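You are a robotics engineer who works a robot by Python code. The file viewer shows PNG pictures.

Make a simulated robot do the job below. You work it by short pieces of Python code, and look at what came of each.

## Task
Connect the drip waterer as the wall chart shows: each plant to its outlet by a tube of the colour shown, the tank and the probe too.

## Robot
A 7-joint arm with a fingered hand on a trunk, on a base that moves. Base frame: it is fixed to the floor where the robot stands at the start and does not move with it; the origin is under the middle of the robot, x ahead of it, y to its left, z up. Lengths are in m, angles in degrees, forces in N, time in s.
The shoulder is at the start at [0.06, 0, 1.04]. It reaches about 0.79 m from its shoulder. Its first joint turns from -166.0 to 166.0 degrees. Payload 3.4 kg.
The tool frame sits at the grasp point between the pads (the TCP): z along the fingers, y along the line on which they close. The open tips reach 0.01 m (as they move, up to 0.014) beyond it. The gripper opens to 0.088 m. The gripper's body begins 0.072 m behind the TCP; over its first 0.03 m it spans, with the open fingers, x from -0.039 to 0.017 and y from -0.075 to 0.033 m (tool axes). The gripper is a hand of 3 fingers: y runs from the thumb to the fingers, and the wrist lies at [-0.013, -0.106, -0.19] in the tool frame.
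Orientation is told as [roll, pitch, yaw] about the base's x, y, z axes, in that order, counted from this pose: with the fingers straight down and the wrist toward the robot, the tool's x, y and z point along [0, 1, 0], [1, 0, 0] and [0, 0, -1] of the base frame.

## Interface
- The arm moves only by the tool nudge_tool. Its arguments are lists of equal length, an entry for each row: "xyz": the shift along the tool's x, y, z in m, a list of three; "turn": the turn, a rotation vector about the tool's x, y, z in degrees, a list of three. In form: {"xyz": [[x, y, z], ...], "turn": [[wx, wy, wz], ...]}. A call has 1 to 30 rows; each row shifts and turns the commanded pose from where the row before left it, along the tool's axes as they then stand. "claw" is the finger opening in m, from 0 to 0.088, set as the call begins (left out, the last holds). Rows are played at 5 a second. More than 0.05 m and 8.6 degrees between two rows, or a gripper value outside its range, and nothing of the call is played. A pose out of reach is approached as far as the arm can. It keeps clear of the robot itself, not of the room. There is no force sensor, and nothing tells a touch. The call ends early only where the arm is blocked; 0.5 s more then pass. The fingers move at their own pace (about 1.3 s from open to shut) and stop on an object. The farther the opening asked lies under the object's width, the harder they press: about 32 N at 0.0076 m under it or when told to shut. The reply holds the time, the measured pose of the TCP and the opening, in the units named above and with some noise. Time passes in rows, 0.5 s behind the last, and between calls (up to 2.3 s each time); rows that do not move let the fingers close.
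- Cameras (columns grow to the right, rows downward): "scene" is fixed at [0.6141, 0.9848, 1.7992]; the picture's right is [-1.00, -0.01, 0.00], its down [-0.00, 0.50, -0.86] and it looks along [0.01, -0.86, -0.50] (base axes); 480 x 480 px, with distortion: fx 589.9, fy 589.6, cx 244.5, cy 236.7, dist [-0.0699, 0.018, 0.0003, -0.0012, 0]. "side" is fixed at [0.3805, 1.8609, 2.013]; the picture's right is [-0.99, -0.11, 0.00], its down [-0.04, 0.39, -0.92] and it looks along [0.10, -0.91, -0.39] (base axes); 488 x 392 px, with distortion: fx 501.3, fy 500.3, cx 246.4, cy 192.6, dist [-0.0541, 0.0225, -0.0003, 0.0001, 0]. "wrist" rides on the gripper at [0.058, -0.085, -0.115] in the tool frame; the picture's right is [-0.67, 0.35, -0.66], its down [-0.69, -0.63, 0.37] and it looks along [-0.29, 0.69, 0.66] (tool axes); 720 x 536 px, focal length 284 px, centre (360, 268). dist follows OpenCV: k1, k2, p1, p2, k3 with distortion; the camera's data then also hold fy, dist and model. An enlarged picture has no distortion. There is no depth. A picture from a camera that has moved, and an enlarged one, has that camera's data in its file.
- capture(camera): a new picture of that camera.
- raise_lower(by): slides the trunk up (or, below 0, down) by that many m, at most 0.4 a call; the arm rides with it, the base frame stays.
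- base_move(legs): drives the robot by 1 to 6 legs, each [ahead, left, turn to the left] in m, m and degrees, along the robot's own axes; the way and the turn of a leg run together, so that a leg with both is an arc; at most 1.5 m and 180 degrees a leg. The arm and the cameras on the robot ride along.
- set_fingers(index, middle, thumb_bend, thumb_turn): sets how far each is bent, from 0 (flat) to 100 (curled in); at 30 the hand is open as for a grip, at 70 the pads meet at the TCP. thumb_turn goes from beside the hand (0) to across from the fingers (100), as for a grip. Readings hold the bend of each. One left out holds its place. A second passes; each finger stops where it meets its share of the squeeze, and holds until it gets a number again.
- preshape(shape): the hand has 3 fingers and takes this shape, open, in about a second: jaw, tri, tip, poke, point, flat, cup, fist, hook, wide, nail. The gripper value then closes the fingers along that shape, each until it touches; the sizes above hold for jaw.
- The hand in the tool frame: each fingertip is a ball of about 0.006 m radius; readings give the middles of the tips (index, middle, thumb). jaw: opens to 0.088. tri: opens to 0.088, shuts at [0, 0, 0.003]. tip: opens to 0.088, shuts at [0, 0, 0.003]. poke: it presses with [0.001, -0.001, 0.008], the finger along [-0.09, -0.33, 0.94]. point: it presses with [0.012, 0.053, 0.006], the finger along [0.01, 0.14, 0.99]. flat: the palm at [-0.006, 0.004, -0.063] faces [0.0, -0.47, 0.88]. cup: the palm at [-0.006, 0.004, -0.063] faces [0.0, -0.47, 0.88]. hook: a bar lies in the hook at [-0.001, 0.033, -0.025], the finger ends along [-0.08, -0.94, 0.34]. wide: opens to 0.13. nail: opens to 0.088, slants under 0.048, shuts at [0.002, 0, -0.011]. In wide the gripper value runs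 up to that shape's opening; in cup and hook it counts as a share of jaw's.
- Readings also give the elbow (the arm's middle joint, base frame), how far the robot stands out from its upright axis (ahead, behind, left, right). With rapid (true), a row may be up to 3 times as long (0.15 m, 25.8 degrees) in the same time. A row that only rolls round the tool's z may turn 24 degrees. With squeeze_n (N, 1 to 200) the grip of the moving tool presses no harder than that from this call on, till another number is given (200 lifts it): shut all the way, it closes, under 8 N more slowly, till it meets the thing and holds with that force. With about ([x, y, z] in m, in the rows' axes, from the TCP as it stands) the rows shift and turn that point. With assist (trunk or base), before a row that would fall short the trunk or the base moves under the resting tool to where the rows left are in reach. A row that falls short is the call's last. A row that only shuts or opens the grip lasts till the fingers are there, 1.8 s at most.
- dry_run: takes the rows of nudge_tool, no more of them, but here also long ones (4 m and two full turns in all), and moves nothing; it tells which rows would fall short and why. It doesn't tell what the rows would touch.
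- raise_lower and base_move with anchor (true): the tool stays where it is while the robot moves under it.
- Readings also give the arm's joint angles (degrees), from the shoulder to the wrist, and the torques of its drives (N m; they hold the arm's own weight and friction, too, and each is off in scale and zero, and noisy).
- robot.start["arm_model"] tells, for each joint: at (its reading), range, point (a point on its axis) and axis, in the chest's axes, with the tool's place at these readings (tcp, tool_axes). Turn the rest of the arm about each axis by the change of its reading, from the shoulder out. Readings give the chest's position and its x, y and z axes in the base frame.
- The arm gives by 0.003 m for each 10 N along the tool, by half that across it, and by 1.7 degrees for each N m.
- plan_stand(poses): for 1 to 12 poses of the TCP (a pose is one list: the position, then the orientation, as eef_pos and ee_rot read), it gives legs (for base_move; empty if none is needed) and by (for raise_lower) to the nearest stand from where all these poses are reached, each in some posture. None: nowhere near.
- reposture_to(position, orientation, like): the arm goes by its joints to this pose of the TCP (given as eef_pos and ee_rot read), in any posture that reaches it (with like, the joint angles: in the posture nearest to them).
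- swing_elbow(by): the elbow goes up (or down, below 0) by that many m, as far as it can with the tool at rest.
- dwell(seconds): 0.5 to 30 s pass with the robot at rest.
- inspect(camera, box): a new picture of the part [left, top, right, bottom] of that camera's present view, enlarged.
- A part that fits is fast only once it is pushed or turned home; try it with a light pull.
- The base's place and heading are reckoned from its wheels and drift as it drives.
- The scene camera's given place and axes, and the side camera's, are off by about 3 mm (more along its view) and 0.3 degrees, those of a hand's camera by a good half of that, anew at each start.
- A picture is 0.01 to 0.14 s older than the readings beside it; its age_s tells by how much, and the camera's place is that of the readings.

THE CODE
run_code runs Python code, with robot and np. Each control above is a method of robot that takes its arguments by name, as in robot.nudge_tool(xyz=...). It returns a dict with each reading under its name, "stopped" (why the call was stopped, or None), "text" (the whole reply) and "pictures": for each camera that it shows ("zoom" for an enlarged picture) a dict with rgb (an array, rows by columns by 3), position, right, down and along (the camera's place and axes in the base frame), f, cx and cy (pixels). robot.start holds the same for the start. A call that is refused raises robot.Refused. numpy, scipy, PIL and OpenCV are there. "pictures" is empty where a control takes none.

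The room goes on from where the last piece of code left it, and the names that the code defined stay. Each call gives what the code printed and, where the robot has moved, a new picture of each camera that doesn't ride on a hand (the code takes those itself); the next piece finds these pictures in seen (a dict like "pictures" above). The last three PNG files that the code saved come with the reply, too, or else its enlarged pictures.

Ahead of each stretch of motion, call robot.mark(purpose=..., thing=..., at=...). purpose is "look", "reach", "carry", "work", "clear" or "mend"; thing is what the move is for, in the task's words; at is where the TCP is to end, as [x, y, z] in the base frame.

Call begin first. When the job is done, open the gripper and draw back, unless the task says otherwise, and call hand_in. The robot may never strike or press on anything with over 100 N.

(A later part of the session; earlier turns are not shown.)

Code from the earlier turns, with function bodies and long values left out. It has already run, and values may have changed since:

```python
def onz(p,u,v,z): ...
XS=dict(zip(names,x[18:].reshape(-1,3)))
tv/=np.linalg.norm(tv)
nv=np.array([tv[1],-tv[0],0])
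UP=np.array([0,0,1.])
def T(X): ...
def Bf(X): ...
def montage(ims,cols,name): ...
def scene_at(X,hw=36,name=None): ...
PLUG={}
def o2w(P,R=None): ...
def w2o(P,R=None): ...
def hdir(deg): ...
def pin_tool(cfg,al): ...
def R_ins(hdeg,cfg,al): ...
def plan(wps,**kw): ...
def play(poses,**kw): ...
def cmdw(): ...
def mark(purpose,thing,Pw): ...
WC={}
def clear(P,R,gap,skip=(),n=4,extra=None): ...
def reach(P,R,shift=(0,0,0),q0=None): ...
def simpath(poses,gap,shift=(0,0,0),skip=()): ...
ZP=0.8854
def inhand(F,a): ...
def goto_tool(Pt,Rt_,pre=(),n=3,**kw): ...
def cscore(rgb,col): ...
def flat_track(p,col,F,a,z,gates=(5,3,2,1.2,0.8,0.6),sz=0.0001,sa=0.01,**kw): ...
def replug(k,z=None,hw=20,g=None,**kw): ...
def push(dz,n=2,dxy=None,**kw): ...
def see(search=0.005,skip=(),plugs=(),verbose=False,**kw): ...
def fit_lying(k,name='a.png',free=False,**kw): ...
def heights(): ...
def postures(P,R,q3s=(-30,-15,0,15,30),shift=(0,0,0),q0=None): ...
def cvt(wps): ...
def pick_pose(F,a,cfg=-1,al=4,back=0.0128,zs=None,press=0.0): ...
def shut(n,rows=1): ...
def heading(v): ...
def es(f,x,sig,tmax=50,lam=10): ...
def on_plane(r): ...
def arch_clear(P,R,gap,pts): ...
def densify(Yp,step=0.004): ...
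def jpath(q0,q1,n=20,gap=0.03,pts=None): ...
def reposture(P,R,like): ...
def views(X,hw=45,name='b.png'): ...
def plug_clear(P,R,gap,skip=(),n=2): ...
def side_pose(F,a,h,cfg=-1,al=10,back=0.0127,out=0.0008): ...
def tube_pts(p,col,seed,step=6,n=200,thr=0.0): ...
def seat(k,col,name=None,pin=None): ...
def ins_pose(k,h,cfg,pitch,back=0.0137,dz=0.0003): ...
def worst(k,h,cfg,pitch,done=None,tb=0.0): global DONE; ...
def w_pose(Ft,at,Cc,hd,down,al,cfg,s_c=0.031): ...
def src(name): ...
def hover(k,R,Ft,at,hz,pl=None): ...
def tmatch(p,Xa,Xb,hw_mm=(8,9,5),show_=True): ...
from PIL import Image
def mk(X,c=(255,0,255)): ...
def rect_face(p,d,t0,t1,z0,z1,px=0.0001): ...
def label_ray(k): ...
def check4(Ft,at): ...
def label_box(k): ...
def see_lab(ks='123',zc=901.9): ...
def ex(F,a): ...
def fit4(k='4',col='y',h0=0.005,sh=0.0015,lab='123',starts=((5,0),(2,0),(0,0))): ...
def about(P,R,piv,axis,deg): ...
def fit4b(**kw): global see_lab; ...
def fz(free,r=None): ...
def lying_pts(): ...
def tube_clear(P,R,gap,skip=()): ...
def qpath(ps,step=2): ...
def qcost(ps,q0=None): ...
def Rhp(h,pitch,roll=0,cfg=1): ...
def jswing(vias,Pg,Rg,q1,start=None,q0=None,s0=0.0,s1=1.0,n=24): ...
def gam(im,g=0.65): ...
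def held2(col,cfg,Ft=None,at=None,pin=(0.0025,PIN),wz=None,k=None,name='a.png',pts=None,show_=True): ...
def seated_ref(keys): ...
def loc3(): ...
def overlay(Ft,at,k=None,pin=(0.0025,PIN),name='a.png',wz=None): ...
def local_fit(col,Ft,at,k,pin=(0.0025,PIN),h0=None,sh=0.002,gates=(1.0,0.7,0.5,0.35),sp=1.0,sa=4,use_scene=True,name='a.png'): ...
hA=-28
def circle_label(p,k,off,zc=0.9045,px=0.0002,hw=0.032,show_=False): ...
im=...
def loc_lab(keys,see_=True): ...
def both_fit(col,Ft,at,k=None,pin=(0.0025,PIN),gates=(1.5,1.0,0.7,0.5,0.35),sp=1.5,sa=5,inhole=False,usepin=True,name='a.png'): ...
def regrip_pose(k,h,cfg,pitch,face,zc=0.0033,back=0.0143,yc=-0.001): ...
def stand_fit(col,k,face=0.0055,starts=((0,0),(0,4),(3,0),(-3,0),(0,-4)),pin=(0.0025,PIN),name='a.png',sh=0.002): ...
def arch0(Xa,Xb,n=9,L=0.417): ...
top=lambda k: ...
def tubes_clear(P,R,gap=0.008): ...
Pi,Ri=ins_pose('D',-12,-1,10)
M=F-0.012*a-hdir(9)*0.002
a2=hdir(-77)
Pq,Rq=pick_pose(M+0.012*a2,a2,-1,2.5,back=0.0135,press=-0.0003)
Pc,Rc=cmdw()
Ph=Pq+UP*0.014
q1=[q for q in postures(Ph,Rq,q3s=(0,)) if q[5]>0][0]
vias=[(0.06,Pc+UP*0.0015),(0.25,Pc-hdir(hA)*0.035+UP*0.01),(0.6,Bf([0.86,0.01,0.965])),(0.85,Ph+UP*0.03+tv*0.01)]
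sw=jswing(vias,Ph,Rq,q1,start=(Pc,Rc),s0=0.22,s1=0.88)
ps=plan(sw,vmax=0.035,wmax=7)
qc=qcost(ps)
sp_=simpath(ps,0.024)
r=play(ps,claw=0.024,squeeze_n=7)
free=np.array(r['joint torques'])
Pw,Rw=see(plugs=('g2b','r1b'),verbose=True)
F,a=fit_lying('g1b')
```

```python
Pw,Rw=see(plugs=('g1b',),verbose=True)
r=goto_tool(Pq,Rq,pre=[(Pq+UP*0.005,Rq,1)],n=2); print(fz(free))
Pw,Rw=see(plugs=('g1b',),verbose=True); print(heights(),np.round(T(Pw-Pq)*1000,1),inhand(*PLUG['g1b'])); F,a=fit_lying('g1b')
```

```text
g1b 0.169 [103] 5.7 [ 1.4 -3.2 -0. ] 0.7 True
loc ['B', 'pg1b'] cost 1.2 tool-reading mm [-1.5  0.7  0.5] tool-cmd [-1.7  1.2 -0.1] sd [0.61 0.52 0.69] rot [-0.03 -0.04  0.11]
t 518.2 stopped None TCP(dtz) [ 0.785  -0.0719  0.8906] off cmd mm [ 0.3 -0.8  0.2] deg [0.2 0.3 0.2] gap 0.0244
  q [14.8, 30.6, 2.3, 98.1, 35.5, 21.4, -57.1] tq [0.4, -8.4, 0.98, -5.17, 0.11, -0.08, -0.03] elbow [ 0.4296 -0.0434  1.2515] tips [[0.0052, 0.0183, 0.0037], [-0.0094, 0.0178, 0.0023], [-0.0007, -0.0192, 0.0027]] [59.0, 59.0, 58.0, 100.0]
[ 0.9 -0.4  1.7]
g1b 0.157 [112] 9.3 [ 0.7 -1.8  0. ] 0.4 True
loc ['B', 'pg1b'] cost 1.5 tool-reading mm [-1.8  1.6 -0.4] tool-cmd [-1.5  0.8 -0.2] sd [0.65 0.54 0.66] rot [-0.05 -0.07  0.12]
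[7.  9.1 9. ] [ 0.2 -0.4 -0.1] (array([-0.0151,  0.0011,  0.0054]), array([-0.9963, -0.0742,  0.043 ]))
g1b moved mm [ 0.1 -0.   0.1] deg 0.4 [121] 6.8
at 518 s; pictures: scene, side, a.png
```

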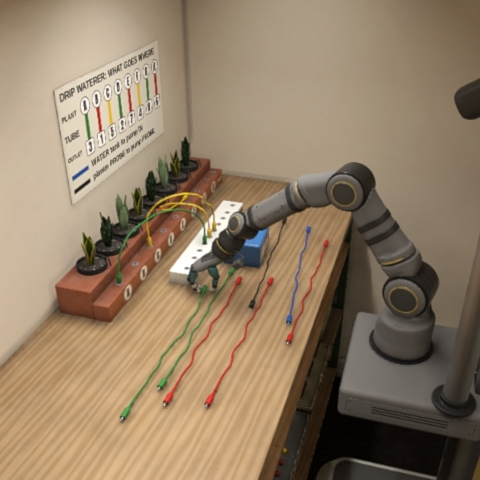

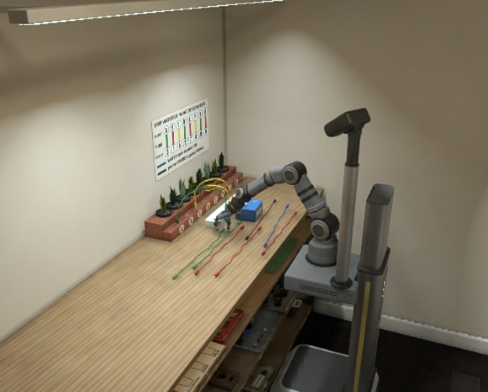

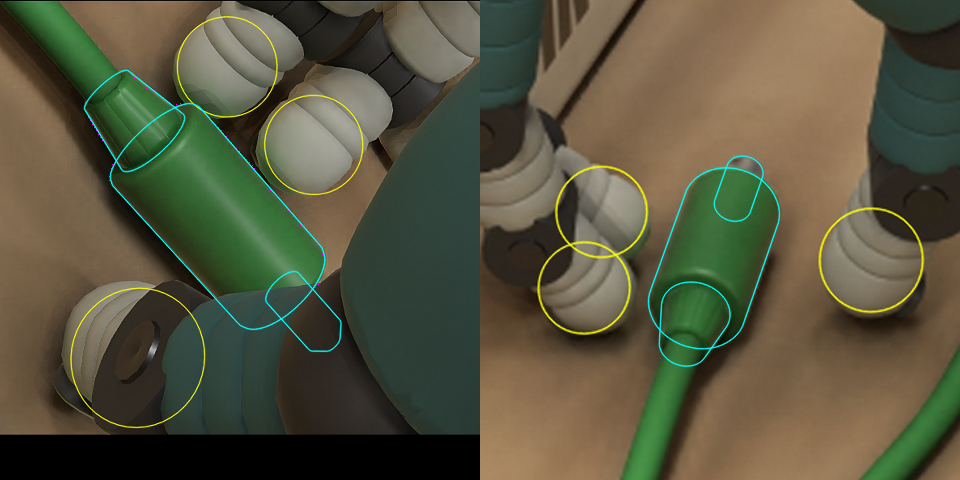

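```python
Ft0,at0=inhand(*PLUG['g1b']); Pc,Rc=cmdw(); r=play([w2o(Pc-UP*0.0009+hdir(103)*0.0003,Rc)],claw=0.0,squeeze_n=7); shut(14); print(fz(free))
Pw,Rw=see(); print(heights()); Ft,at=held2('g',-1,np.array([-0.0153,-0.001,0.0042]),pin_tool(-1,2.5))
```

```text
t 519.8 stopped None TCP(dtz) [ 0.7857 -0.0694  0.8907] off cmd mm [1.1 1.4 1.2] deg [0.2 0.1 0.2] gap 0.0055
  q [15.1, 30.6, 2.7, 98.2, 35.8, 21.0, -57.4] tq [0.52, -6.8, -0.17, -3.12, -0.26, 0.4, -0.07] elbow [ 0.4294 -0.0426  1.2487] tips [[0.005, 0.0091, 0.004], [-0.0093, 0.0079, 0.0031], [-0.0001, -0.0117, 0.0024]] [65.0, 68.0, 65.0, 100.0]
t 520.3 stopped None TCP(dtz) [ 0.7854 -0.0695  0.8902] off cmd mm [0.8 1.3 0.7] deg [0.2 0.1 0.2] gap 0.0064
  q [15.0, 30.6, 2.6, 98.2, 35.8, 21.0, -57.4] tq [0.5, -7.5, -0.13, -3.48, -0.23, 0.24, -0.04] elbow [ 0.4281 -0.0442  1.2489] tips [[0.0058, 0.0084, 0.0047], [-0.0093, 0.0079, 0.0031], [0.0005, -0.012, 0.0021]] [67.0, 69.0, 65.0, 100.0]
[3.6 0.5 3.2]
loc [] cost 0 tool-reading mm [-1.4 -1.  -0.5] tool-cmd [-0.6  0.3  0.2] sd [1. 1. 1.] rot [0. 0. 0.]
[5.8 8.  8.9]
in hand F [-0.0155 -0.0035  0.0057] a [-0.9938 -0.0389  0.104 ] alpha 6.0 behind [21.8  6.9 16. ] outward [-1.3  1.9  1.9] give [-1.4 -1.2 -4. ] sd [0.29 0.21 0.42 1.93 2.52] [62]
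  cost 2.2 MEAN OFFSET 1.09
at 520 s; pictures: scene, side, a.png
```

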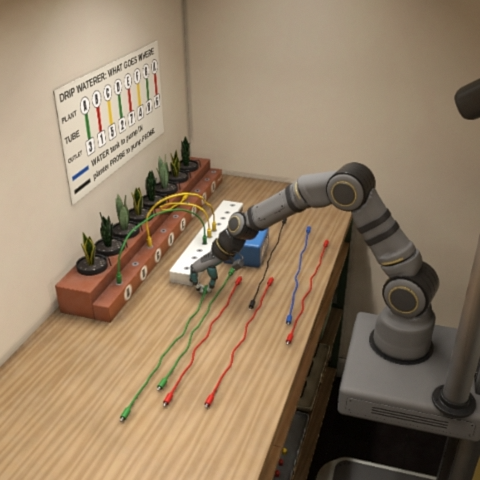

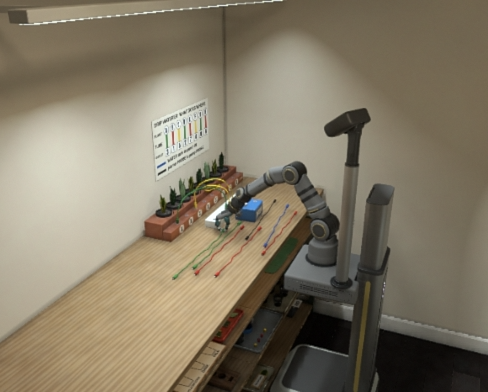

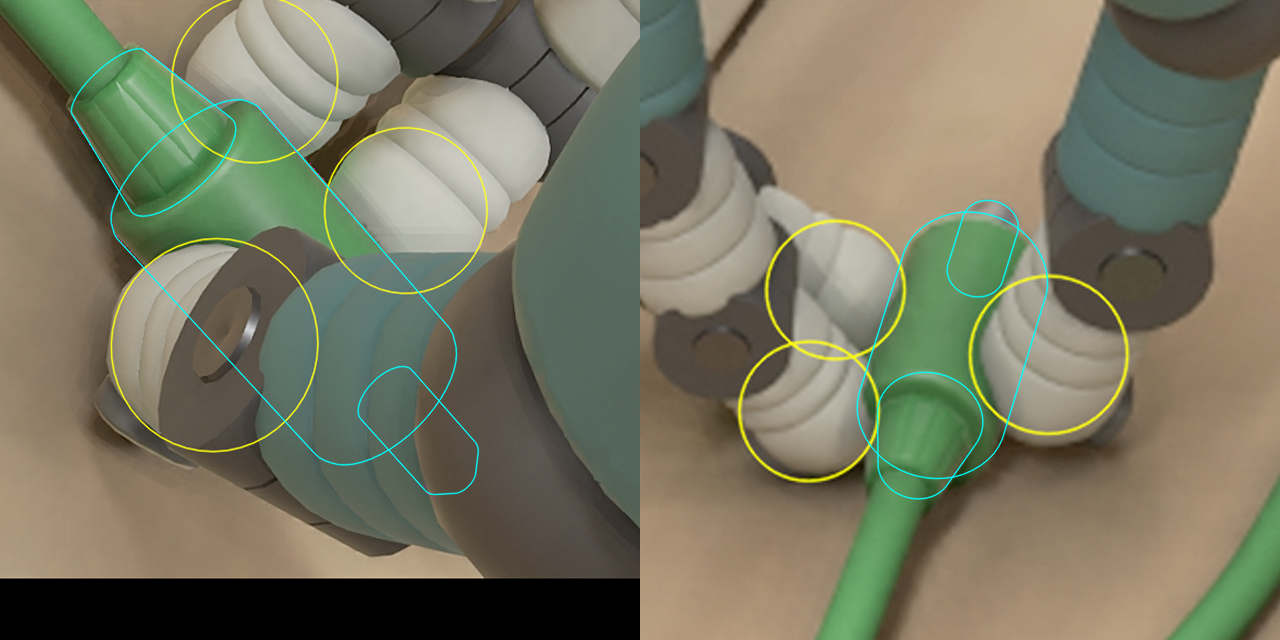

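```python
Ft=np.array([-0.0155,-0.003,0.0055]); at=np.array([-0.997,-0.02,0.07]); at/=np.linalg.norm(at); PLUG.pop('g1b')
hD=-13; Ri=R_ins(hD,-1,9); Ph=hover('D',Ri,Ft,at,0.006); Pw,Rw=WC['tool']; q1=[q for q in postures(Ph,Ri,q3s=(0,)) if q[5]<0][0]; print(q1)
vias=[(0.08,Pw+UP*0.014-nv*0.003),(0.3,Bf([0.785,-0.10,0.955])),(0.55,Bf([0.845,-0.15,0.972])),(0.72,Bf([0.91,-0.195,0.972])),(0.88,Ph+UP*0.008-hdir(hD)*0.015+tv*0.008)]
sw=jswing(vias,Ph,Ri,q1,s0=0.08,s1=0.75); sw[-1]=sw[-1][:2]+(1.5,)
ps=plan(cvt(sw),vmax=0.025,wmax=6); qc=qcost(ps); sp_=simpath(ps,0.008); print(qc,sp_); qpath(ps,2)
for i,p in enumerate(ps):
    if i%2==0: P,R=o2w(*p); print(i,round(heading(R[:,2])),round(np.degrees(np.arcsin(-R[2,2]))),min(tubes_clear(P,R),key=lambda x:x[2]))
```

```text
[ 11.8682  75.5295   0.      38.6935  71.563  -40.4584  23.8884]
(np.float64(11.417640052421348), np.float64(443.1460809185488), np.float64(1.4564358542413613), 7.545901102531468e-05, [17, 77, 16, 38, 59, -45, 21]) (30, [('mid-pump', -0.4), ('palm-tube3', 6.9), ('palm-plug3', 8.8), ('wrist-pump', 11.3), ('flange-pump', 11.4)], [17, 77, 16, 38, 59, -45, 21], 0.0001)
0 [ 0.782 -0.071  0.9  ] [ 15  28   2 100  35  21 -57] 0.0 dq 2 ('mid-pump', -0.4) ('thumb-r1b', 65.6)
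2 [ 0.783 -0.078  0.916] [ 15  25   2 104  40  16 -52] 0.0 dq 3 ('mid-pump', 5.2) ('thumb-r1b', 67.8)
4 [ 0.784 -0.086  0.93 ] [ 14  22   1 107  44  10 -46] 0.0 dq 3 ('mid-pump', 14.7) ('thumb-r1b', 72.1)
6 [ 0.785 -0.094  0.945] [ 14  19   1 110  50   5 -40] 0.0 dq 3 ('itip-pump', 27.0) ('thumb-r1b', 79.1)
8 [ 0.79  -0.104  0.956] [ 17  18   4 112  55  -2 -36] 0.0 dq 3 ('mtip-pump', 34.1) ('mtip-g2b', 86.4)
10 [ 0.805 -0.117  0.96 ] [ 21  20   9 111  57  -9 -28] 0.0001 dq 4 ('mtip-pump', 31.5) ('mtip-g2b', 91.2)
12 [ 0.82  -0.129  0.965] [ 23  23  13 109  58 -16 -19] 0.0 dq 4 ('ttip-pump', 32.8) ('mtip-g2b', 99.2)
14 [ 0.836 -0.142  0.969] [ 23  26  14 106  60 -23 -11] 0.0 dq 4 ('mtip-pump', 37.1) ('mtip-g2b', 109.9)
16 [ 0.854 -0.156  0.972] [ 23  30  16 102  61 -29  -2] 0.0 dq 4 ('mid-tube3', 34.5) ('flange-r1b', 113.9)
18 [ 0.879 -0.174  0.972] [ 22  37  16  94  62 -36   6] 0.0 dq 4 ('mid-tube3', 19.5) ('flange-g2b', 107.4)
20 [ 0.903 -0.19   0.972] [ 21  44  17  86  63 -43  14] 0.0 dq 4 ('mid-tube3', 13.8) ('flange-g2b', 100.9)
22 [ 0.915 -0.2    0.972] [ 19  50  16  81  58 -50  27] 0.0 dq 8 ('mid-tube3', 12.6) ('flange-g2b', 90.1)
24 [ 0.925 -0.21   0.971] [ 17  57  15  74  54 -57  37] 0.0 dq 4 ('mid-tube3', 11.7) ('wrist-r1b', 79.3)
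26 [ 0.96  -0.247  0.97 ] [ 18  67  15  55  56 -49  29] 0.0001 dq 10 ('palm-tube3', 15.9) ('wrist-g2b', 79.3)
28 [ 0.979 -0.264  0.962] [ 17  76  15  39  59 -45  22] 0.0 dq 4 ('flange-pump', 12.1) ('wrist-g2b', 76.3)
29 [ 0.98  -0.265  0.961] [ 17  77  16  38  59 -45  21] 0.0 dq 2 ('wrist-pump', 11.3) ('wrist-g2b', 76.2)
0 -88 87 ('g3', 'palm', np.float64(142.0))
2 2 86 ('g3', 'palm', np.float64(132.5))
4 23 82 ('g3', 'mid', np.float64(124.9))
6 25 76 ('g3', 'mid', np.float64(117.6))
8 23 70 ('g3', 'mid', np.float64(107.1))
10 20 64 ('g3', 'mid', np.float64(89.3))
12 16 58 ('g3', 'mid', np.float64(72.3))
14 11 51 ('g3', 'mid', np.float64(56.7))
16 6 44 ('g3', 'mid', np.float64(40.5))
18 1 36 ('g3', 'mid', np.float64(25.3))
20 -5 28 ('g3', 'index', np.float64(15.6))
22 -9 18 ('g3', 'index', np.float64(14.8))
24 -13 9 ('g3', 'index', np.float64(15.1))
26 -13 9 ('g3', 'palm', np.float64(15.7))
28 -13 9 ('g3', 'cam', np.float64(11.7))
at 520 s; pictures: none, as the robot has not moved
```

```python
mark('carry','green tube to plant D',ins_pose('D',hD,-1,11)[0])
r=play(ps); free=np.array(r['joint torques'])
Pw,Rw=see(); print('tool-target',np.round(T(Pw-Ph)*1000,1))
Ft2,at2=held2('g',-1,Ft,at,k='D'); views(XS['D']+UP*0.03,hw=50)
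```

```text
t 526.9 stopped None TCP(dtz) [ 0.9794 -0.2629  0.9603] off cmd mm [-0.5  1.8 -1.1] deg [ 0.1  0.2 -0.2] gap 0.0001
  q [16.8, 77.7, 15.5, 36.2, 60.2, -44.7, 19.5] tq [0.29, -13.57, 0.84, -6.89, -0.42, -0.33, 0.06] elbow [ 0.5244 -0.07    1.0651] tips [[0.0055, -0.001, 0.0024], [-0.0089, 0.0009, 0.0029], [-0.0009, 0.0008, 0.0005]] [71.0, 71.0, 70.0, 100.0]
loc ['D', '6', '7', '8', 'F', 'PR'] cost 1.0 tool-reading mm [-0.9 -0.1 -1.3] tool-cmd [-1.4  1.7 -2.4] sd [0.16 0.24 0.23] rot [-0.09 -0.05  0.03]
tool-target [-0.8  1.4 -2.6]
in hand F [-0.014  -0.0019  0.0017] a [-0.9887 -0.1334  0.0688] alpha 4.0 behind [19.3  5.3 13.4] outward [-2.  -1.5  0.3] give [ -9.8  -9.9 -12.4] sd [0.76 1.58 0.83 5.67 5.98] [22]
  cost 2.8 MEAN OFFSET -0.74
  pin tip - socket mm [-4.19  2.09  5.53] face - socket [-3.7   0.69 14.91] tilt deg [-3.   8.4]
at 527 s; pictures: scene, side, a.png, b.png
```

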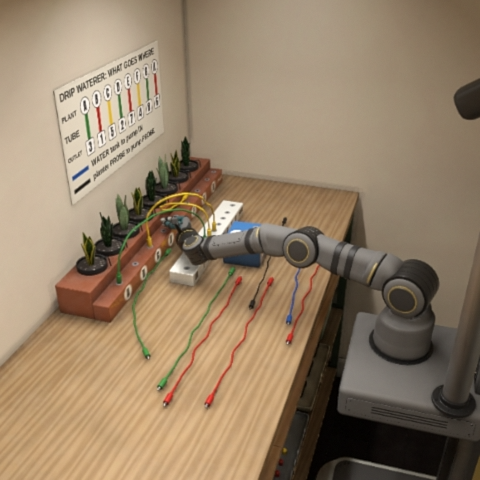

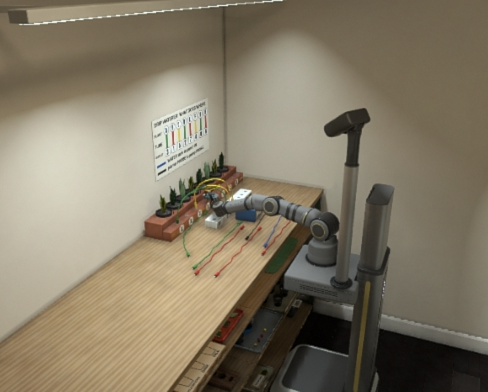

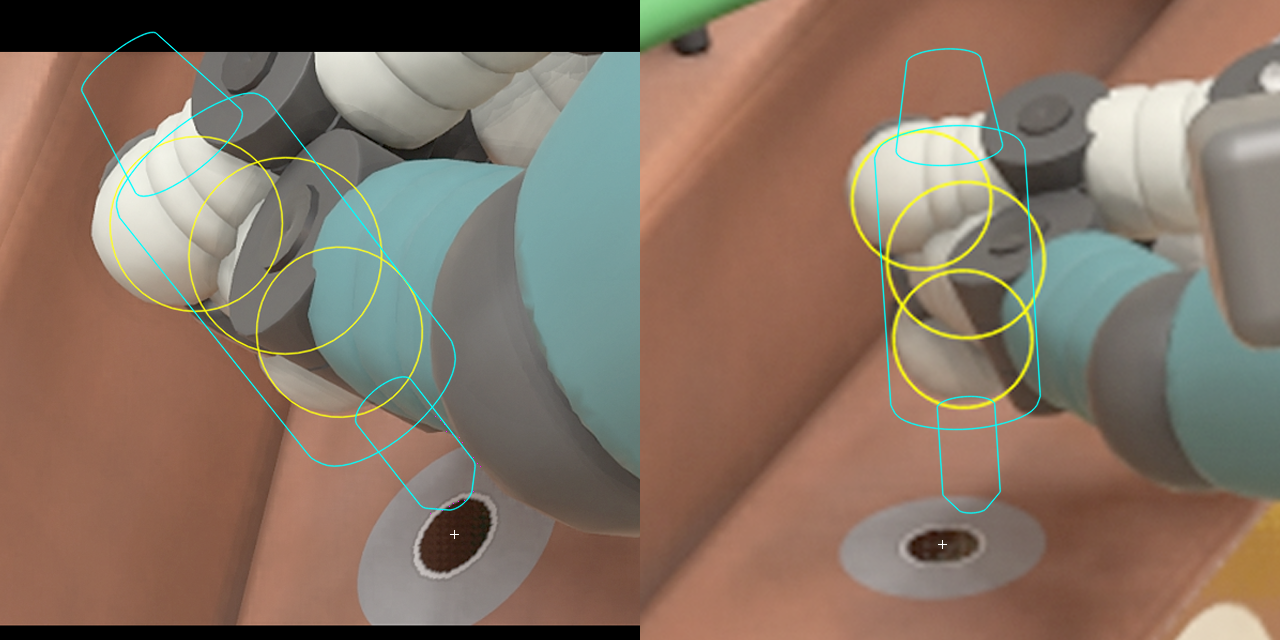

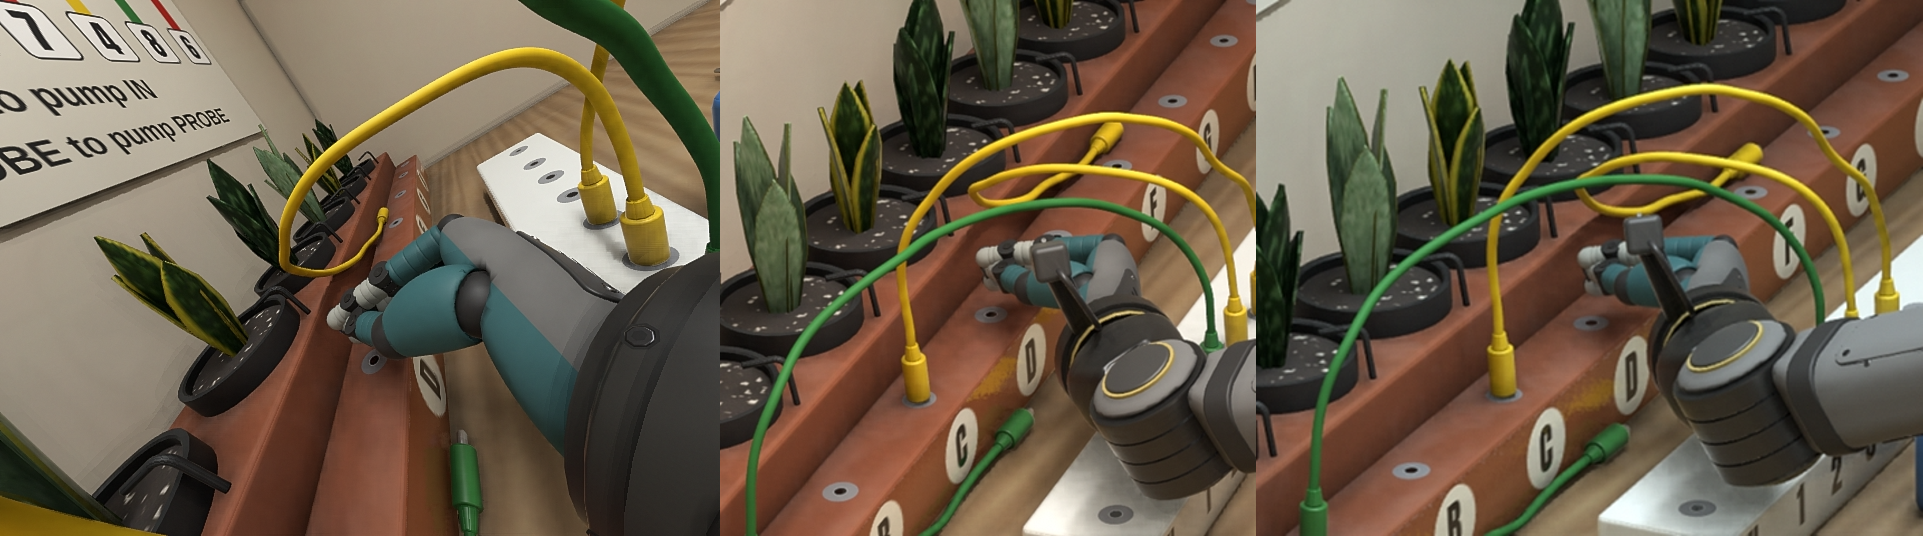

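```python
Pw,Rw=see(); Pc,Rc=cmdw()
Pt,Rt=regrip_pose('C',-13,-1,11.5,0.001,zc=0.0033,back=0.0138); print(clear(Pt,Rt,0.024,n=5,skip=('plugC','tubeC')),reach(Pt,Rt),tubes_clear(Pt,Rt,0.024))
h_=hdir(-13); wps=[(Pw-h_*0.03+tv*0.012+UP*0.002,Rw),(Pt-h_*0.034+UP*0.008-tv*0.012,Rt),(Pt-h_*0.02+UP*0.002,Rt,1.5),(Pt-h_*0.001,Rt,2.5)]
dR=Rc@Rw.T; ps=plan([(w[0]+(Pc-Pw),dR@w[1])+tuple(w[2:]) for w in wps],vmax=0.03); sp_=simpath(ps,0.026); print(sp_,qcost(ps))
print(min([min(tubes_clear(*o2w(*p),0.026),key=lambda x:x[2]) for p in ps],key=lambda x:x[2]))
for p in ps: print(clear(*o2w(*p),0.026,n=1),[x for x in tubes_clear(*o2w(*p),0.026) if x[0]!='y2'])
```

```text
loc ['D', '6', '7', '8', 'F', 'PR'] cost 1.0 tool-reading mm [-0.9 -0.1 -1.3] tool-cmd [-1.4  1.7 -2.4] sd [0.16 0.24 0.23] rot [-0.09 -0.05  0.03]
[('mid-ledge', 1.6), ('mtip-ledge', 1.9), ('flange-pump', 3.4), ('ttip-ledge', 10.1), ('palm-pump', 11.8)] (np.float64(0.552), [9, 73, 18, 46, 63, -55, 20], 0.0) [('g3', 'cam', np.float64(45.8)), ('y2', 'index', np.float64(82.3)), ('y1', 'ttip', np.float64(12.7))]
(9, [('ttip-plugC', 3.6), ('mid-ledge', 4.1), ('mtip-ledge', 4.4), ('ttip-tubeC', 5.6), ('flange-pump', 6.0)], [9, 73, 17, 46, 63, -55, 20], 0.0) (np.float64(12.267064018481541), np.float64(137.17639239968832), np.float64(44.7), 1.8714692423989535e-05, [9, 73, 17, 46, 63, -55, 20])
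('y1', 'ttip', np.float64(10.9))
[('flange-pump', 12.2)] [('g3', 'cam', np.float64(20.5)), ('y1', 'cam', np.float64(51.8))]
[('palm-plug3', 8.3)] [('g3', 'palm', np.float64(12.9)), ('y1', 'thumb', np.float64(46.5))]
[('flange-pump', 13.5)] [('g3', 'palm', np.float64(29.7)), ('y1', 'ttip', np.float64(26.4))]
[('flange-pump', 13.5)] [('g3', 'index', np.float64(48.9)), ('y1', 'ttip', np.float64(18.3))]
[('flange-pump', 10.7)] [('g3', 'index', np.float64(59.6)), ('y1', 'ttip', np.float64(17.9))]
[('mtip-ledge', 6.3)] [('g3', 'cam', np.float64(58.7)), ('y1', 'ttip', np.float64(16.1))]
[('mtip-ledge', 5.4)] [('g3', 'cam', np.float64(52.5)), ('y1', 'ttip', np.float64(12.6))]
[('ttip-plugC', 4.3)] [('g3', 'cam', np.float64(46.4)), ('y1', 'ttip', np.float64(10.9))]
[('ttip-plugC', 3.6)] [('g3', 'cam', np.float64(44.1)), ('y1', 'ttip', np.float64(10.9))]
at 527 s; pictures: 2836_zoom.png, 2837_zoom.png, 2838_zoom.png
```

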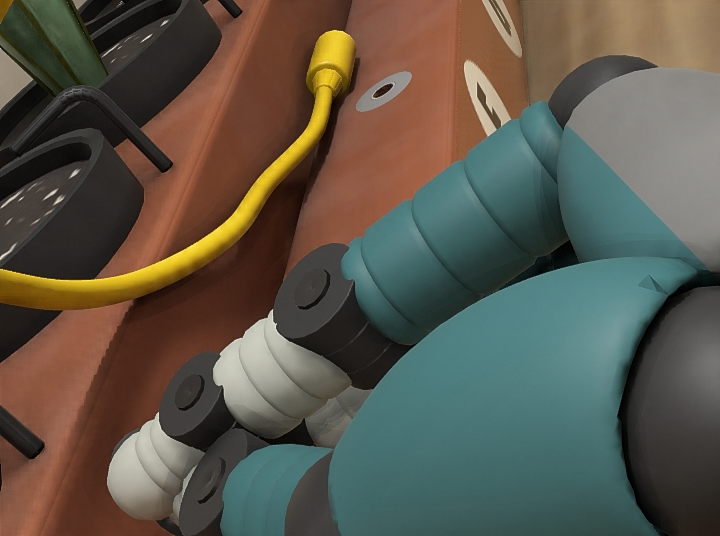

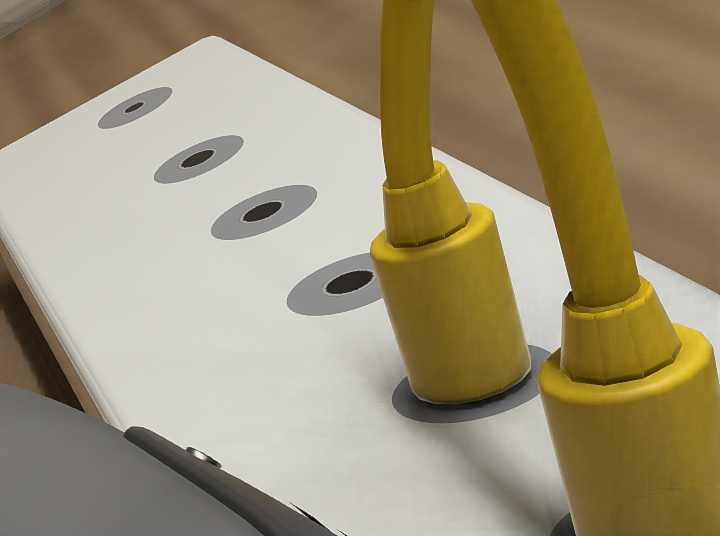

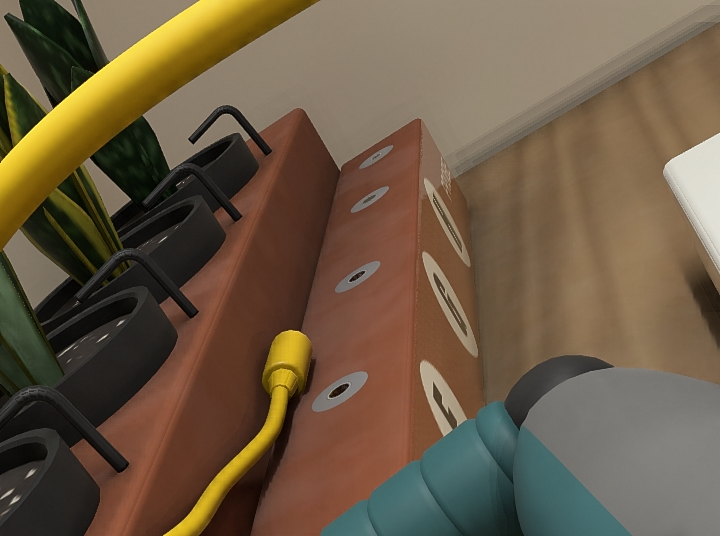

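```python
mark('reach','yellow plug in socket C, to press it fully home',Pt)
r=play(ps,claw=0.026,squeeze_n=7); free=np.array(r['joint torques'])
Pw,Rw=see(); print('tool-target',np.round(T(Pw-Pt)*1000,1)); Ft2,at2=stand_fit('y','C',face=0.001)
```

```text
t 529.5 stopped None TCP(dtz) [ 0.9797 -0.1673  0.949 ] off cmd mm [-0.2  2.1 -0.9] deg [0.3 0.  0. ] gap 0.0262
  q [9.4, 73.2, 17.7, 45.8, 63.1, -54.7, 19.5] tq [0.41, -13.17, 0.94, -7.06, -0.51, -0.23, 0.08] elbow [ 0.5271 -0.0352  1.0887] tips [[0.0049, 0.0191, 0.0032], [-0.0092, 0.0187, 0.0042], [0.0003, -0.0202, 0.004]] [58.0, 58.0, 59.0, 100.0]
loc ['2'] cost 0.3 tool-reading mm [-1.2  0.9 -1. ] tool-cmd [-1.4  2.9 -1.9] sd [0.78 1.02 0.97] rot [ 0.    0.03 -0.01]
tool-target [-1.   1.5  0.6]
in hand F [-0.014  -0.001   0.0067] a [-0.9621  0.0916  0.2568] alpha 14.9 behind [17.3  3.5 16.2] outward [-1.5  1.2 -1. ] give [9.3 7.6 4.5] sd [0.1  0.26 0.18 0.57 0.79] [110, 75]
  cost 13.1 MEAN OFFSET -0.59 when shut 0.47 behind [19.8  5.8 15.2] y of middle -2.1
  pin tip - socket mm [ 0.3   0.37 -6.57] face - socket [-0.05  1.3   2.88] tilt deg [ 2.1 -5.6]
at 530 s; pictures: scene, side, a.png
```

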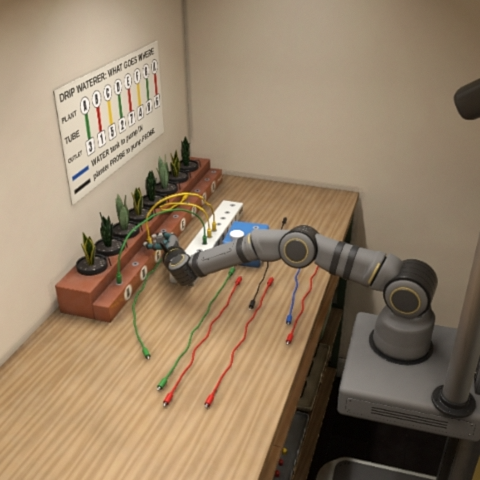

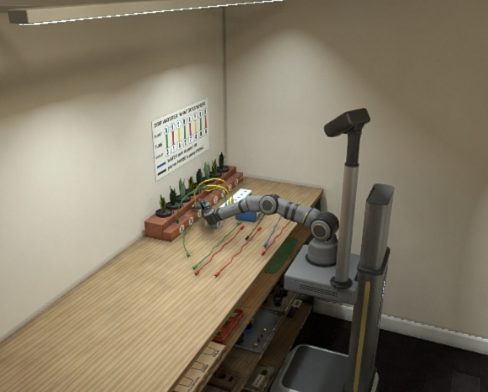

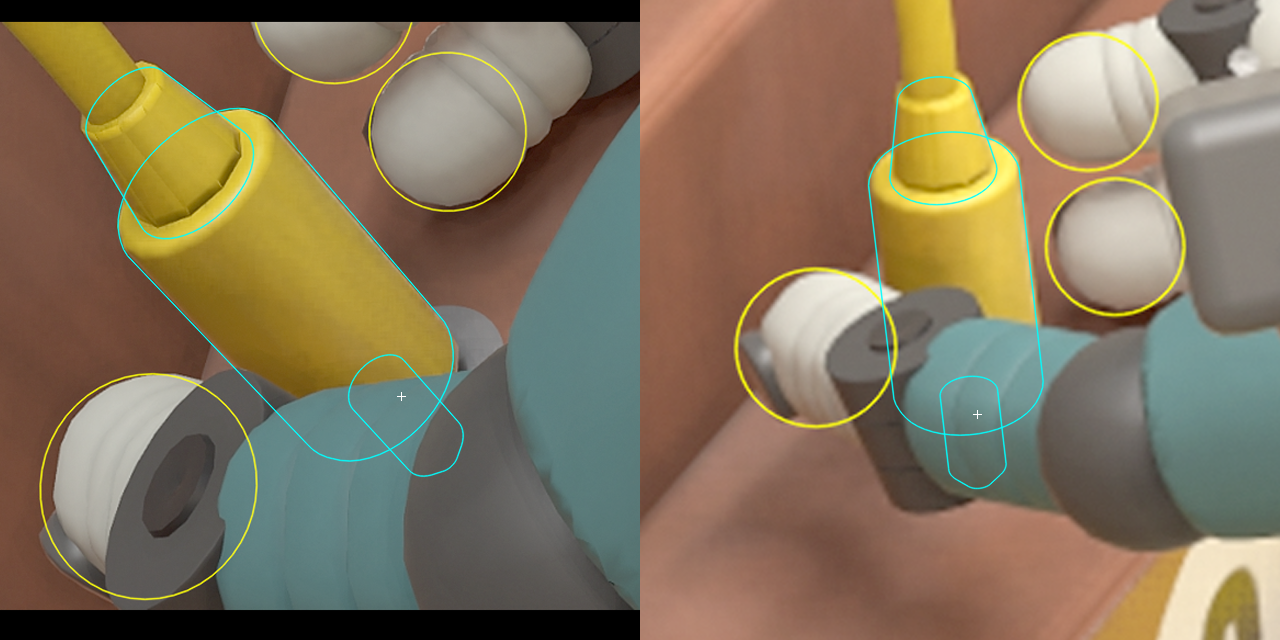

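```python
shut(7); shut(15); print(fz(free)); Pw,Rw=see()
Ft,at=held2('y',-1,Ft2,at2,k='C'); montage([seat('C','y')],1,'b.png')
```

```text
t 531.0 stopped None TCP(dtz) [ 0.9796 -0.1676  0.9489] off cmd mm [-0.3  1.8 -1. ] deg [0.2 0.1 0. ] gap 0.0094
  q [9.5, 73.2, 17.6, 45.8, 63.0, -54.6, 19.6] tq [0.15, -13.5, 1.13, -6.27, -0.5, -0.24, 0.06] elbow [ 0.5279 -0.0345  1.0873] tips [[0.0049, 0.0088, 0.0037], [-0.0099, 0.0092, 0.0027], [-0.0002, -0.011, 0.0018]] [68.0, 67.0, 65.0, 100.0]
t 531.5 stopped None TCP(dtz) [ 0.9797 -0.17    0.9481] off cmd mm [-0.2 -0.7 -1.8] deg [0.2 0.1 0. ] gap 0.007
  q [9.5, 73.1, 17.6, 46.0, 63.0, -54.7, 19.7] tq [0.07, -13.91, 1.31, -6.66, -0.56, -0.12, 0.07] elbow [ 0.5279 -0.0345  1.0873] tips [[0.0036, 0.0088, 0.003], [-0.0089, 0.0094, 0.0041], [0.0, -0.0107, 0.0019]] [68.0, 67.0, 66.0, 100.0]
[-0.2 -0.6 -0.3]
loc ['2', 'E', '7', '8', 'F', 'PR'] cost 1.8 tool-reading mm [-2.1  2.3 -0.7] tool-cmd [-2.3  1.7 -2.5] sd [0.23 0.24 0.32] rot [-0.12 -0.14  0.1 ]
in hand F [-0.015  -0.0019  0.007 ] a [-0.9873  0.006   0.1588] alpha 9.1 behind [18.9  6.4 15.7] outward [1.  1.9 2.7] give [-1.7 -1.  -4.2] sd [0.19 0.44 0.28 1.91 2.43] [65]
  cost 2.9 MEAN OFFSET 2.07
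  pin tip - socket mm [-0.96  0.95 -8.22] face - socket [-0.58  0.89  1.27] tilt deg [-2.3  0.3]
C face - socket [ 0.12 -0.02  1.07] tilt [-2.1 -0. ] [64] [0.09 0.36 0.25 0.56 0.61]
at 532 s; pictures: scene, side, a.png, b.png
```

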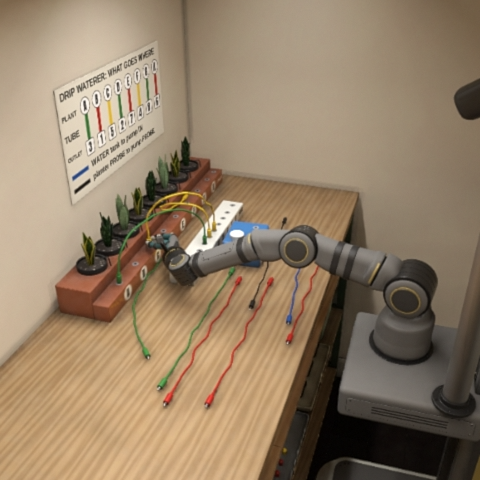

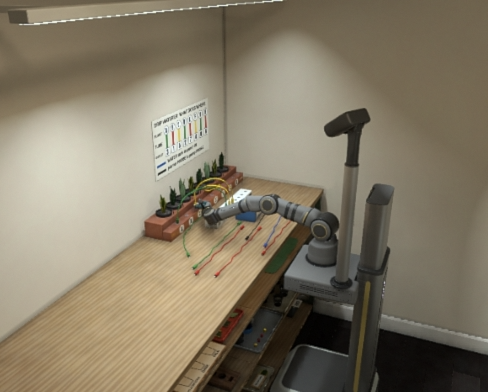

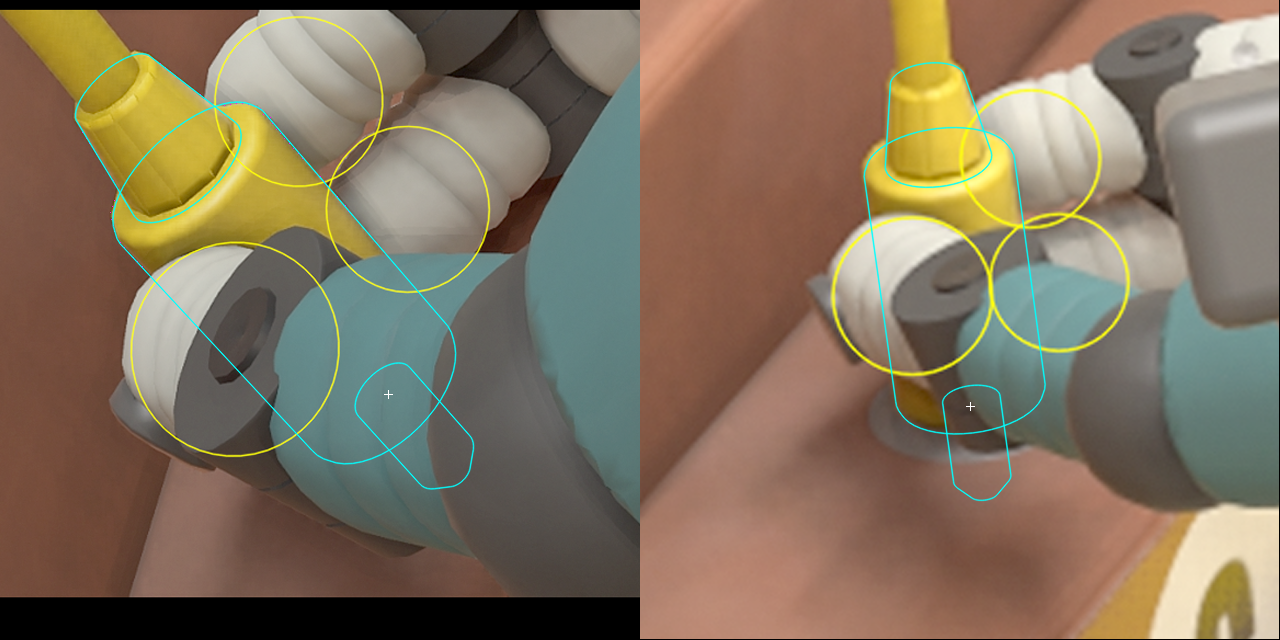

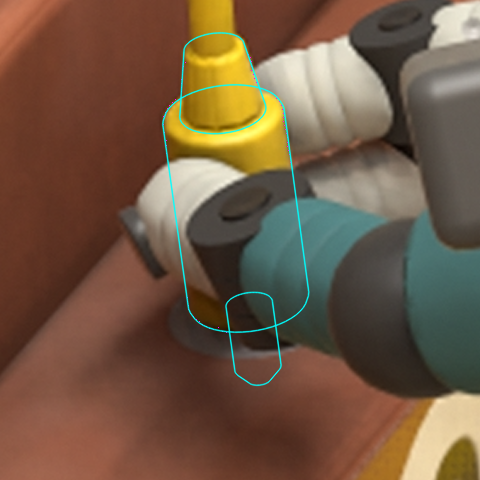

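```python
mark('work','yellow plug in socket C, pressed fully home',Pt-UP*0.002)
r=push(0.0075,n=3,dxy=h_*0.0015,squeeze_n=18); print(fz(free)); Pw,Rw=see()
Ft,at=held2('y',-1,Ft,at,k='C'); montage([seat('C','y')],1,'b.png')
```

```text
t 533.2 stopped None TCP(dtz) [ 0.9806 -0.1701  0.9465] off cmd mm [-0.7 -0.3  4.1] deg [-0.1 -0.2 -0.1] gap 0.0063
  q [9.2, 74.6, 17.5, 44.1, 62.9, -54.5, 19.5] tq [-0.29, -8.34, 1.58, -3.16, 0.2, 1.42, -0.35] elbow [ 0.5288 -0.0358  1.0797] tips [[0.0059, 0.0085, 0.0034], [-0.0077, 0.0082, 0.0034], [0.0027, -0.0111, 0.0033]] [69.0, 68.0, 67.0, 100.0]
[-8.1  0.8  8.8]
loc ['2'] cost 0.5 tool-reading mm [-2.1  1.5 -1.3] tool-cmd [-2.8  1.1  2.8] sd [0.78 1.02 0.95] rot [ 0.01  0.02 -0.02]
in hand F [-0.013  -0.0023  0.0063] a [-0.9924 -0.0047  0.1229] alpha 7.1 behind [19.2  5.7 15.9] outward [0.5 2.2 1. ] give [-1.8 -1.8 -4.4] sd [0.21 0.49 0.27 2.33 2.69] [63]
  cost 2.4 MEAN OFFSET 1.18
  pin tip - socket mm [-0.52  0.71 -8.33] face - socket [0.14 0.49 1.15] tilt deg [-4.   1.3]
C face - socket [0.33 0.03 1.39] tilt [-3.4  0.1] [67] [0.09 0.36 0.25 0.57 0.59]
at 533 s; pictures: scene, side, a.png, b.png
```

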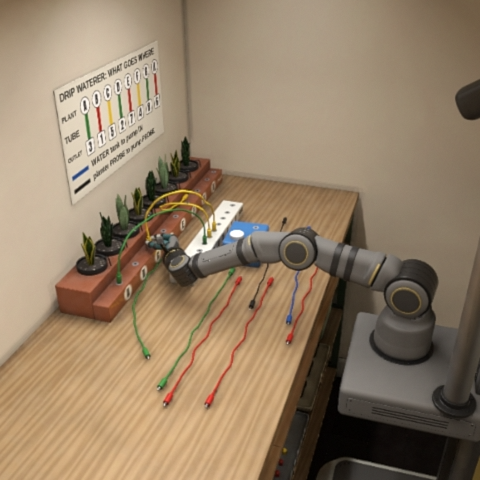

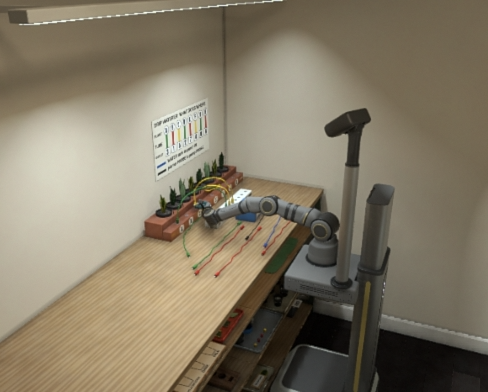

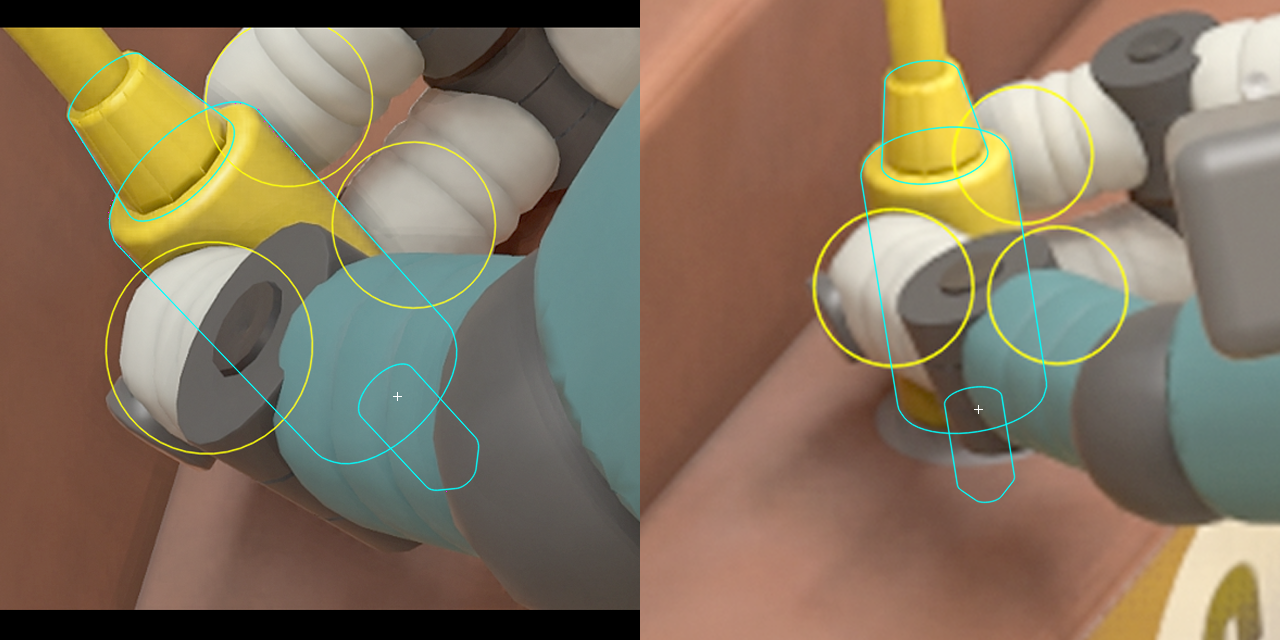

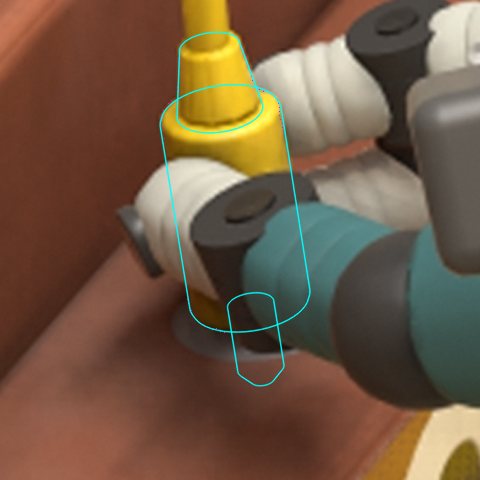

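```python
r=push(0.0042,n=2,dxy=h_*0.0005,squeeze_n=24); print(fz(free)); Pw,Rw=see()
Ft,at=held2('y',-1,Ft,at,k='C'); montage([seat('C','y')],1,'b.png')
```

```text
t 534.2 stopped None TCP(dtz) [ 0.98   -0.1705  0.9453] off cmd mm [-1.8 -0.6  7.1] deg [-0.3 -0.4 -0.2] gap 0.0053
  q [9.1, 75.1, 17.4, 43.6, 62.7, -54.6, 19.8] tq [-1.07, -5.78, 2.05, -0.3, 0.6, 2.13, -0.41] elbow [ 0.5296 -0.0342  1.0798] tips [[0.0059, 0.0085, 0.0034], [-0.0077, 0.0082, 0.0034], [0.0036, -0.0102, 0.0016]] [68.0, 68.0, 67.0, 100.0]
[-9.6 -0.  12.7]
loc ['2'] cost 1.0 tool-reading mm [-1.4  1.9 -1.2] tool-cmd [-3.2  1.3  5.9] sd [0.78 1.03 0.94] rot [ 0.01  0.04 -0.03]
in hand F [-0.0121 -0.0024  0.0069] a [-0.9883 -0.0296  0.1494] alpha 8.6 behind [18.7  5.2 16.1] outward [0.8 2.8 2.9] give [-2.1 -1.7 -4.5] sd [0.22 0.45 0.25 1.99 2.48] [65]
  cost 3.2 MEAN OFFSET 2.36
  pin tip - socket mm [ 0.77  0.79 -8.64] face - socket [1.09 0.41 0.85] tilt deg [-1.9  2.3]
C face - socket [0.25 0.04 1.18] tilt [-2.   0.2] [72] [0.09 0.36 0.26 0.56 0.58]
at 534 s; pictures: scene, side, a.png, b.png
```

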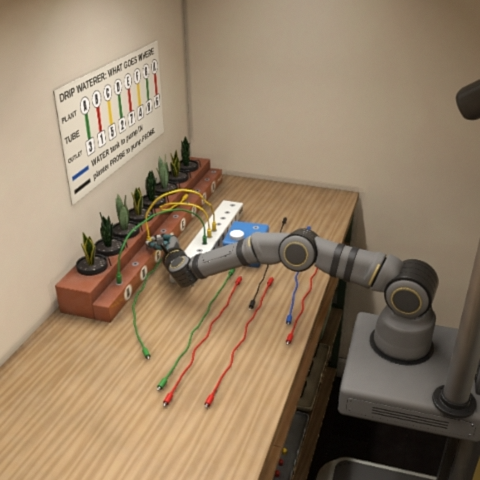

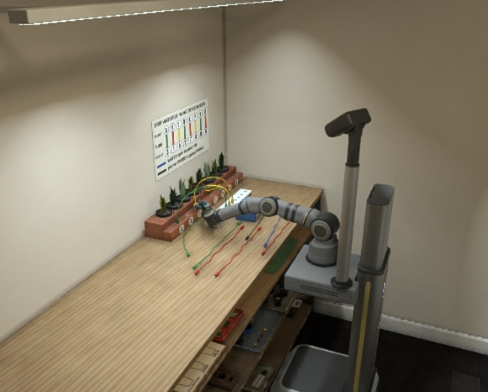

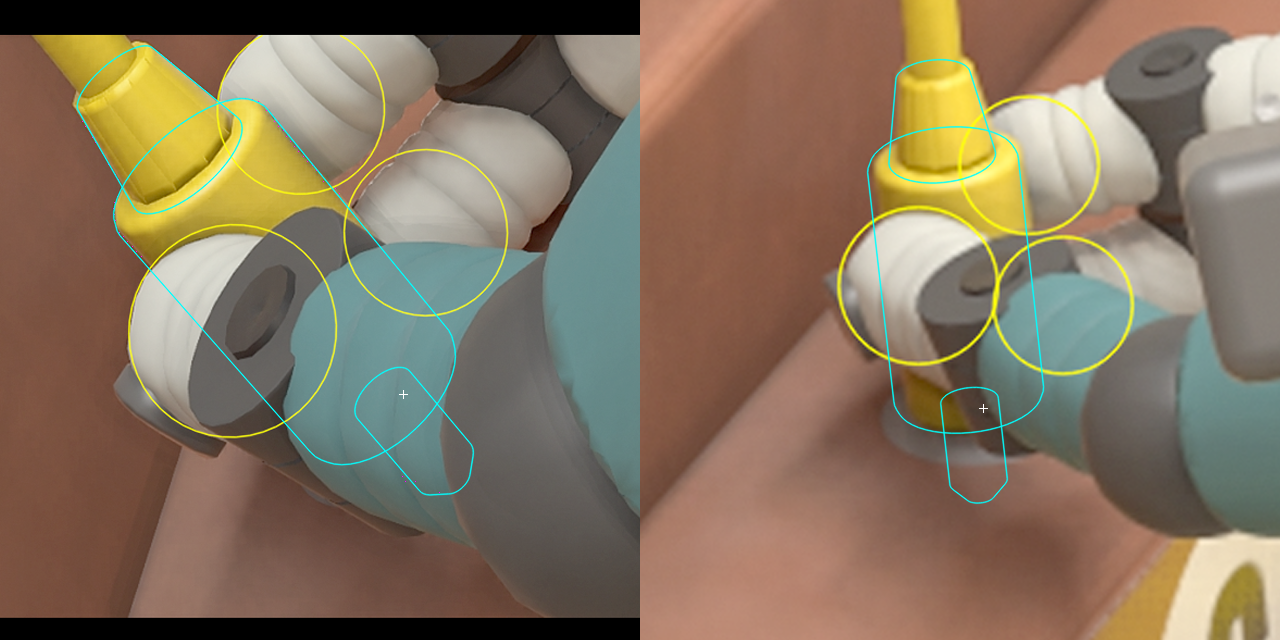

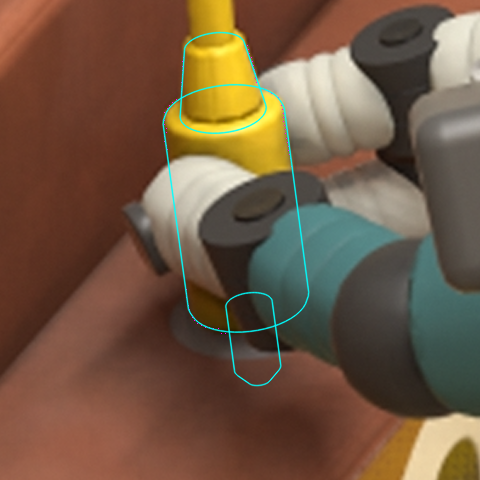

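```python
sc=scene_at(Bf([0.83,0.21,0.885]),40); Image.fromarray(sc['rgb']).resize((800,800)).save('a.png')
def find_plug(col,X,hw=30,z=None):
    """thickest blob of that colour near X: gives a start for the fit"""
    from scipy.ndimage import distance_transform_edt, gaussian_filter
    z=z or ZP; p=scene_at(X,hw); D=gaussian_filter(distance_transform_edt(cscore(p['rgb'],col)>0),1.5); v,u=np.unravel_index(D.argmax(),D.shape); return onz(p,u,v,z)
def locate(k,X,heads,hw=30,z=None):
    M=find_plug(k[0],X,hw,z); z=z or ZP; p=scene_at(M,14); best=None
    for h in heads:
        for s in(-0.005,0,0.005):
            a=hdir(h)
            try: F,a,u=flat_track(p,k[0],M+(0.012+s)*a,a,z)
            except Exception: continue
            sc_=WC['ne'][0]-2*WC['so'].cost
            if best is None or sc_>best[0]: best=(sc_,F,a)
    return replug(k,z=z,g=best[1:],hw=14,gates=(1.5,1,0.6))
im=locate('g1a',T0 if False else onz(seen['scene'],147,353,ZP),(110,125,140)); montage([im],1,'b.png')
sc=scene_at(Bf([0.92,-0.05,0.885]),80); Image.fromarray(sc['rgb']).resize((900,900)).save('c.png')
```

```text
Traceback (most recent call last):
  File "code380", line 16, in <module>
    im=locate('g1a',T0 if False else onz(seen['scene'],147,353,ZP),(110,125,140)); montage([im],1,'b.png')
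  File "code380", line 7, in locate
    M=find_plug(k[0],X,hw,z); z=z or ZP; p=scene_at(M,14); best=None
  File "code380", line 5, in find_plug
    z=z or ZP; p=scene_at(X,hw); D=gaussian_filter(distance_transform_edt(cscore(p['rgb'],col)>0),1.5); v,u=np.unravel_index(D.argmax(),D.shape); return onz(p,u,v,z)
                 ~~~~~~~~^^^^^^
TypeError: 'dict' object is not callable
at 534 s; pictures: a.png
```

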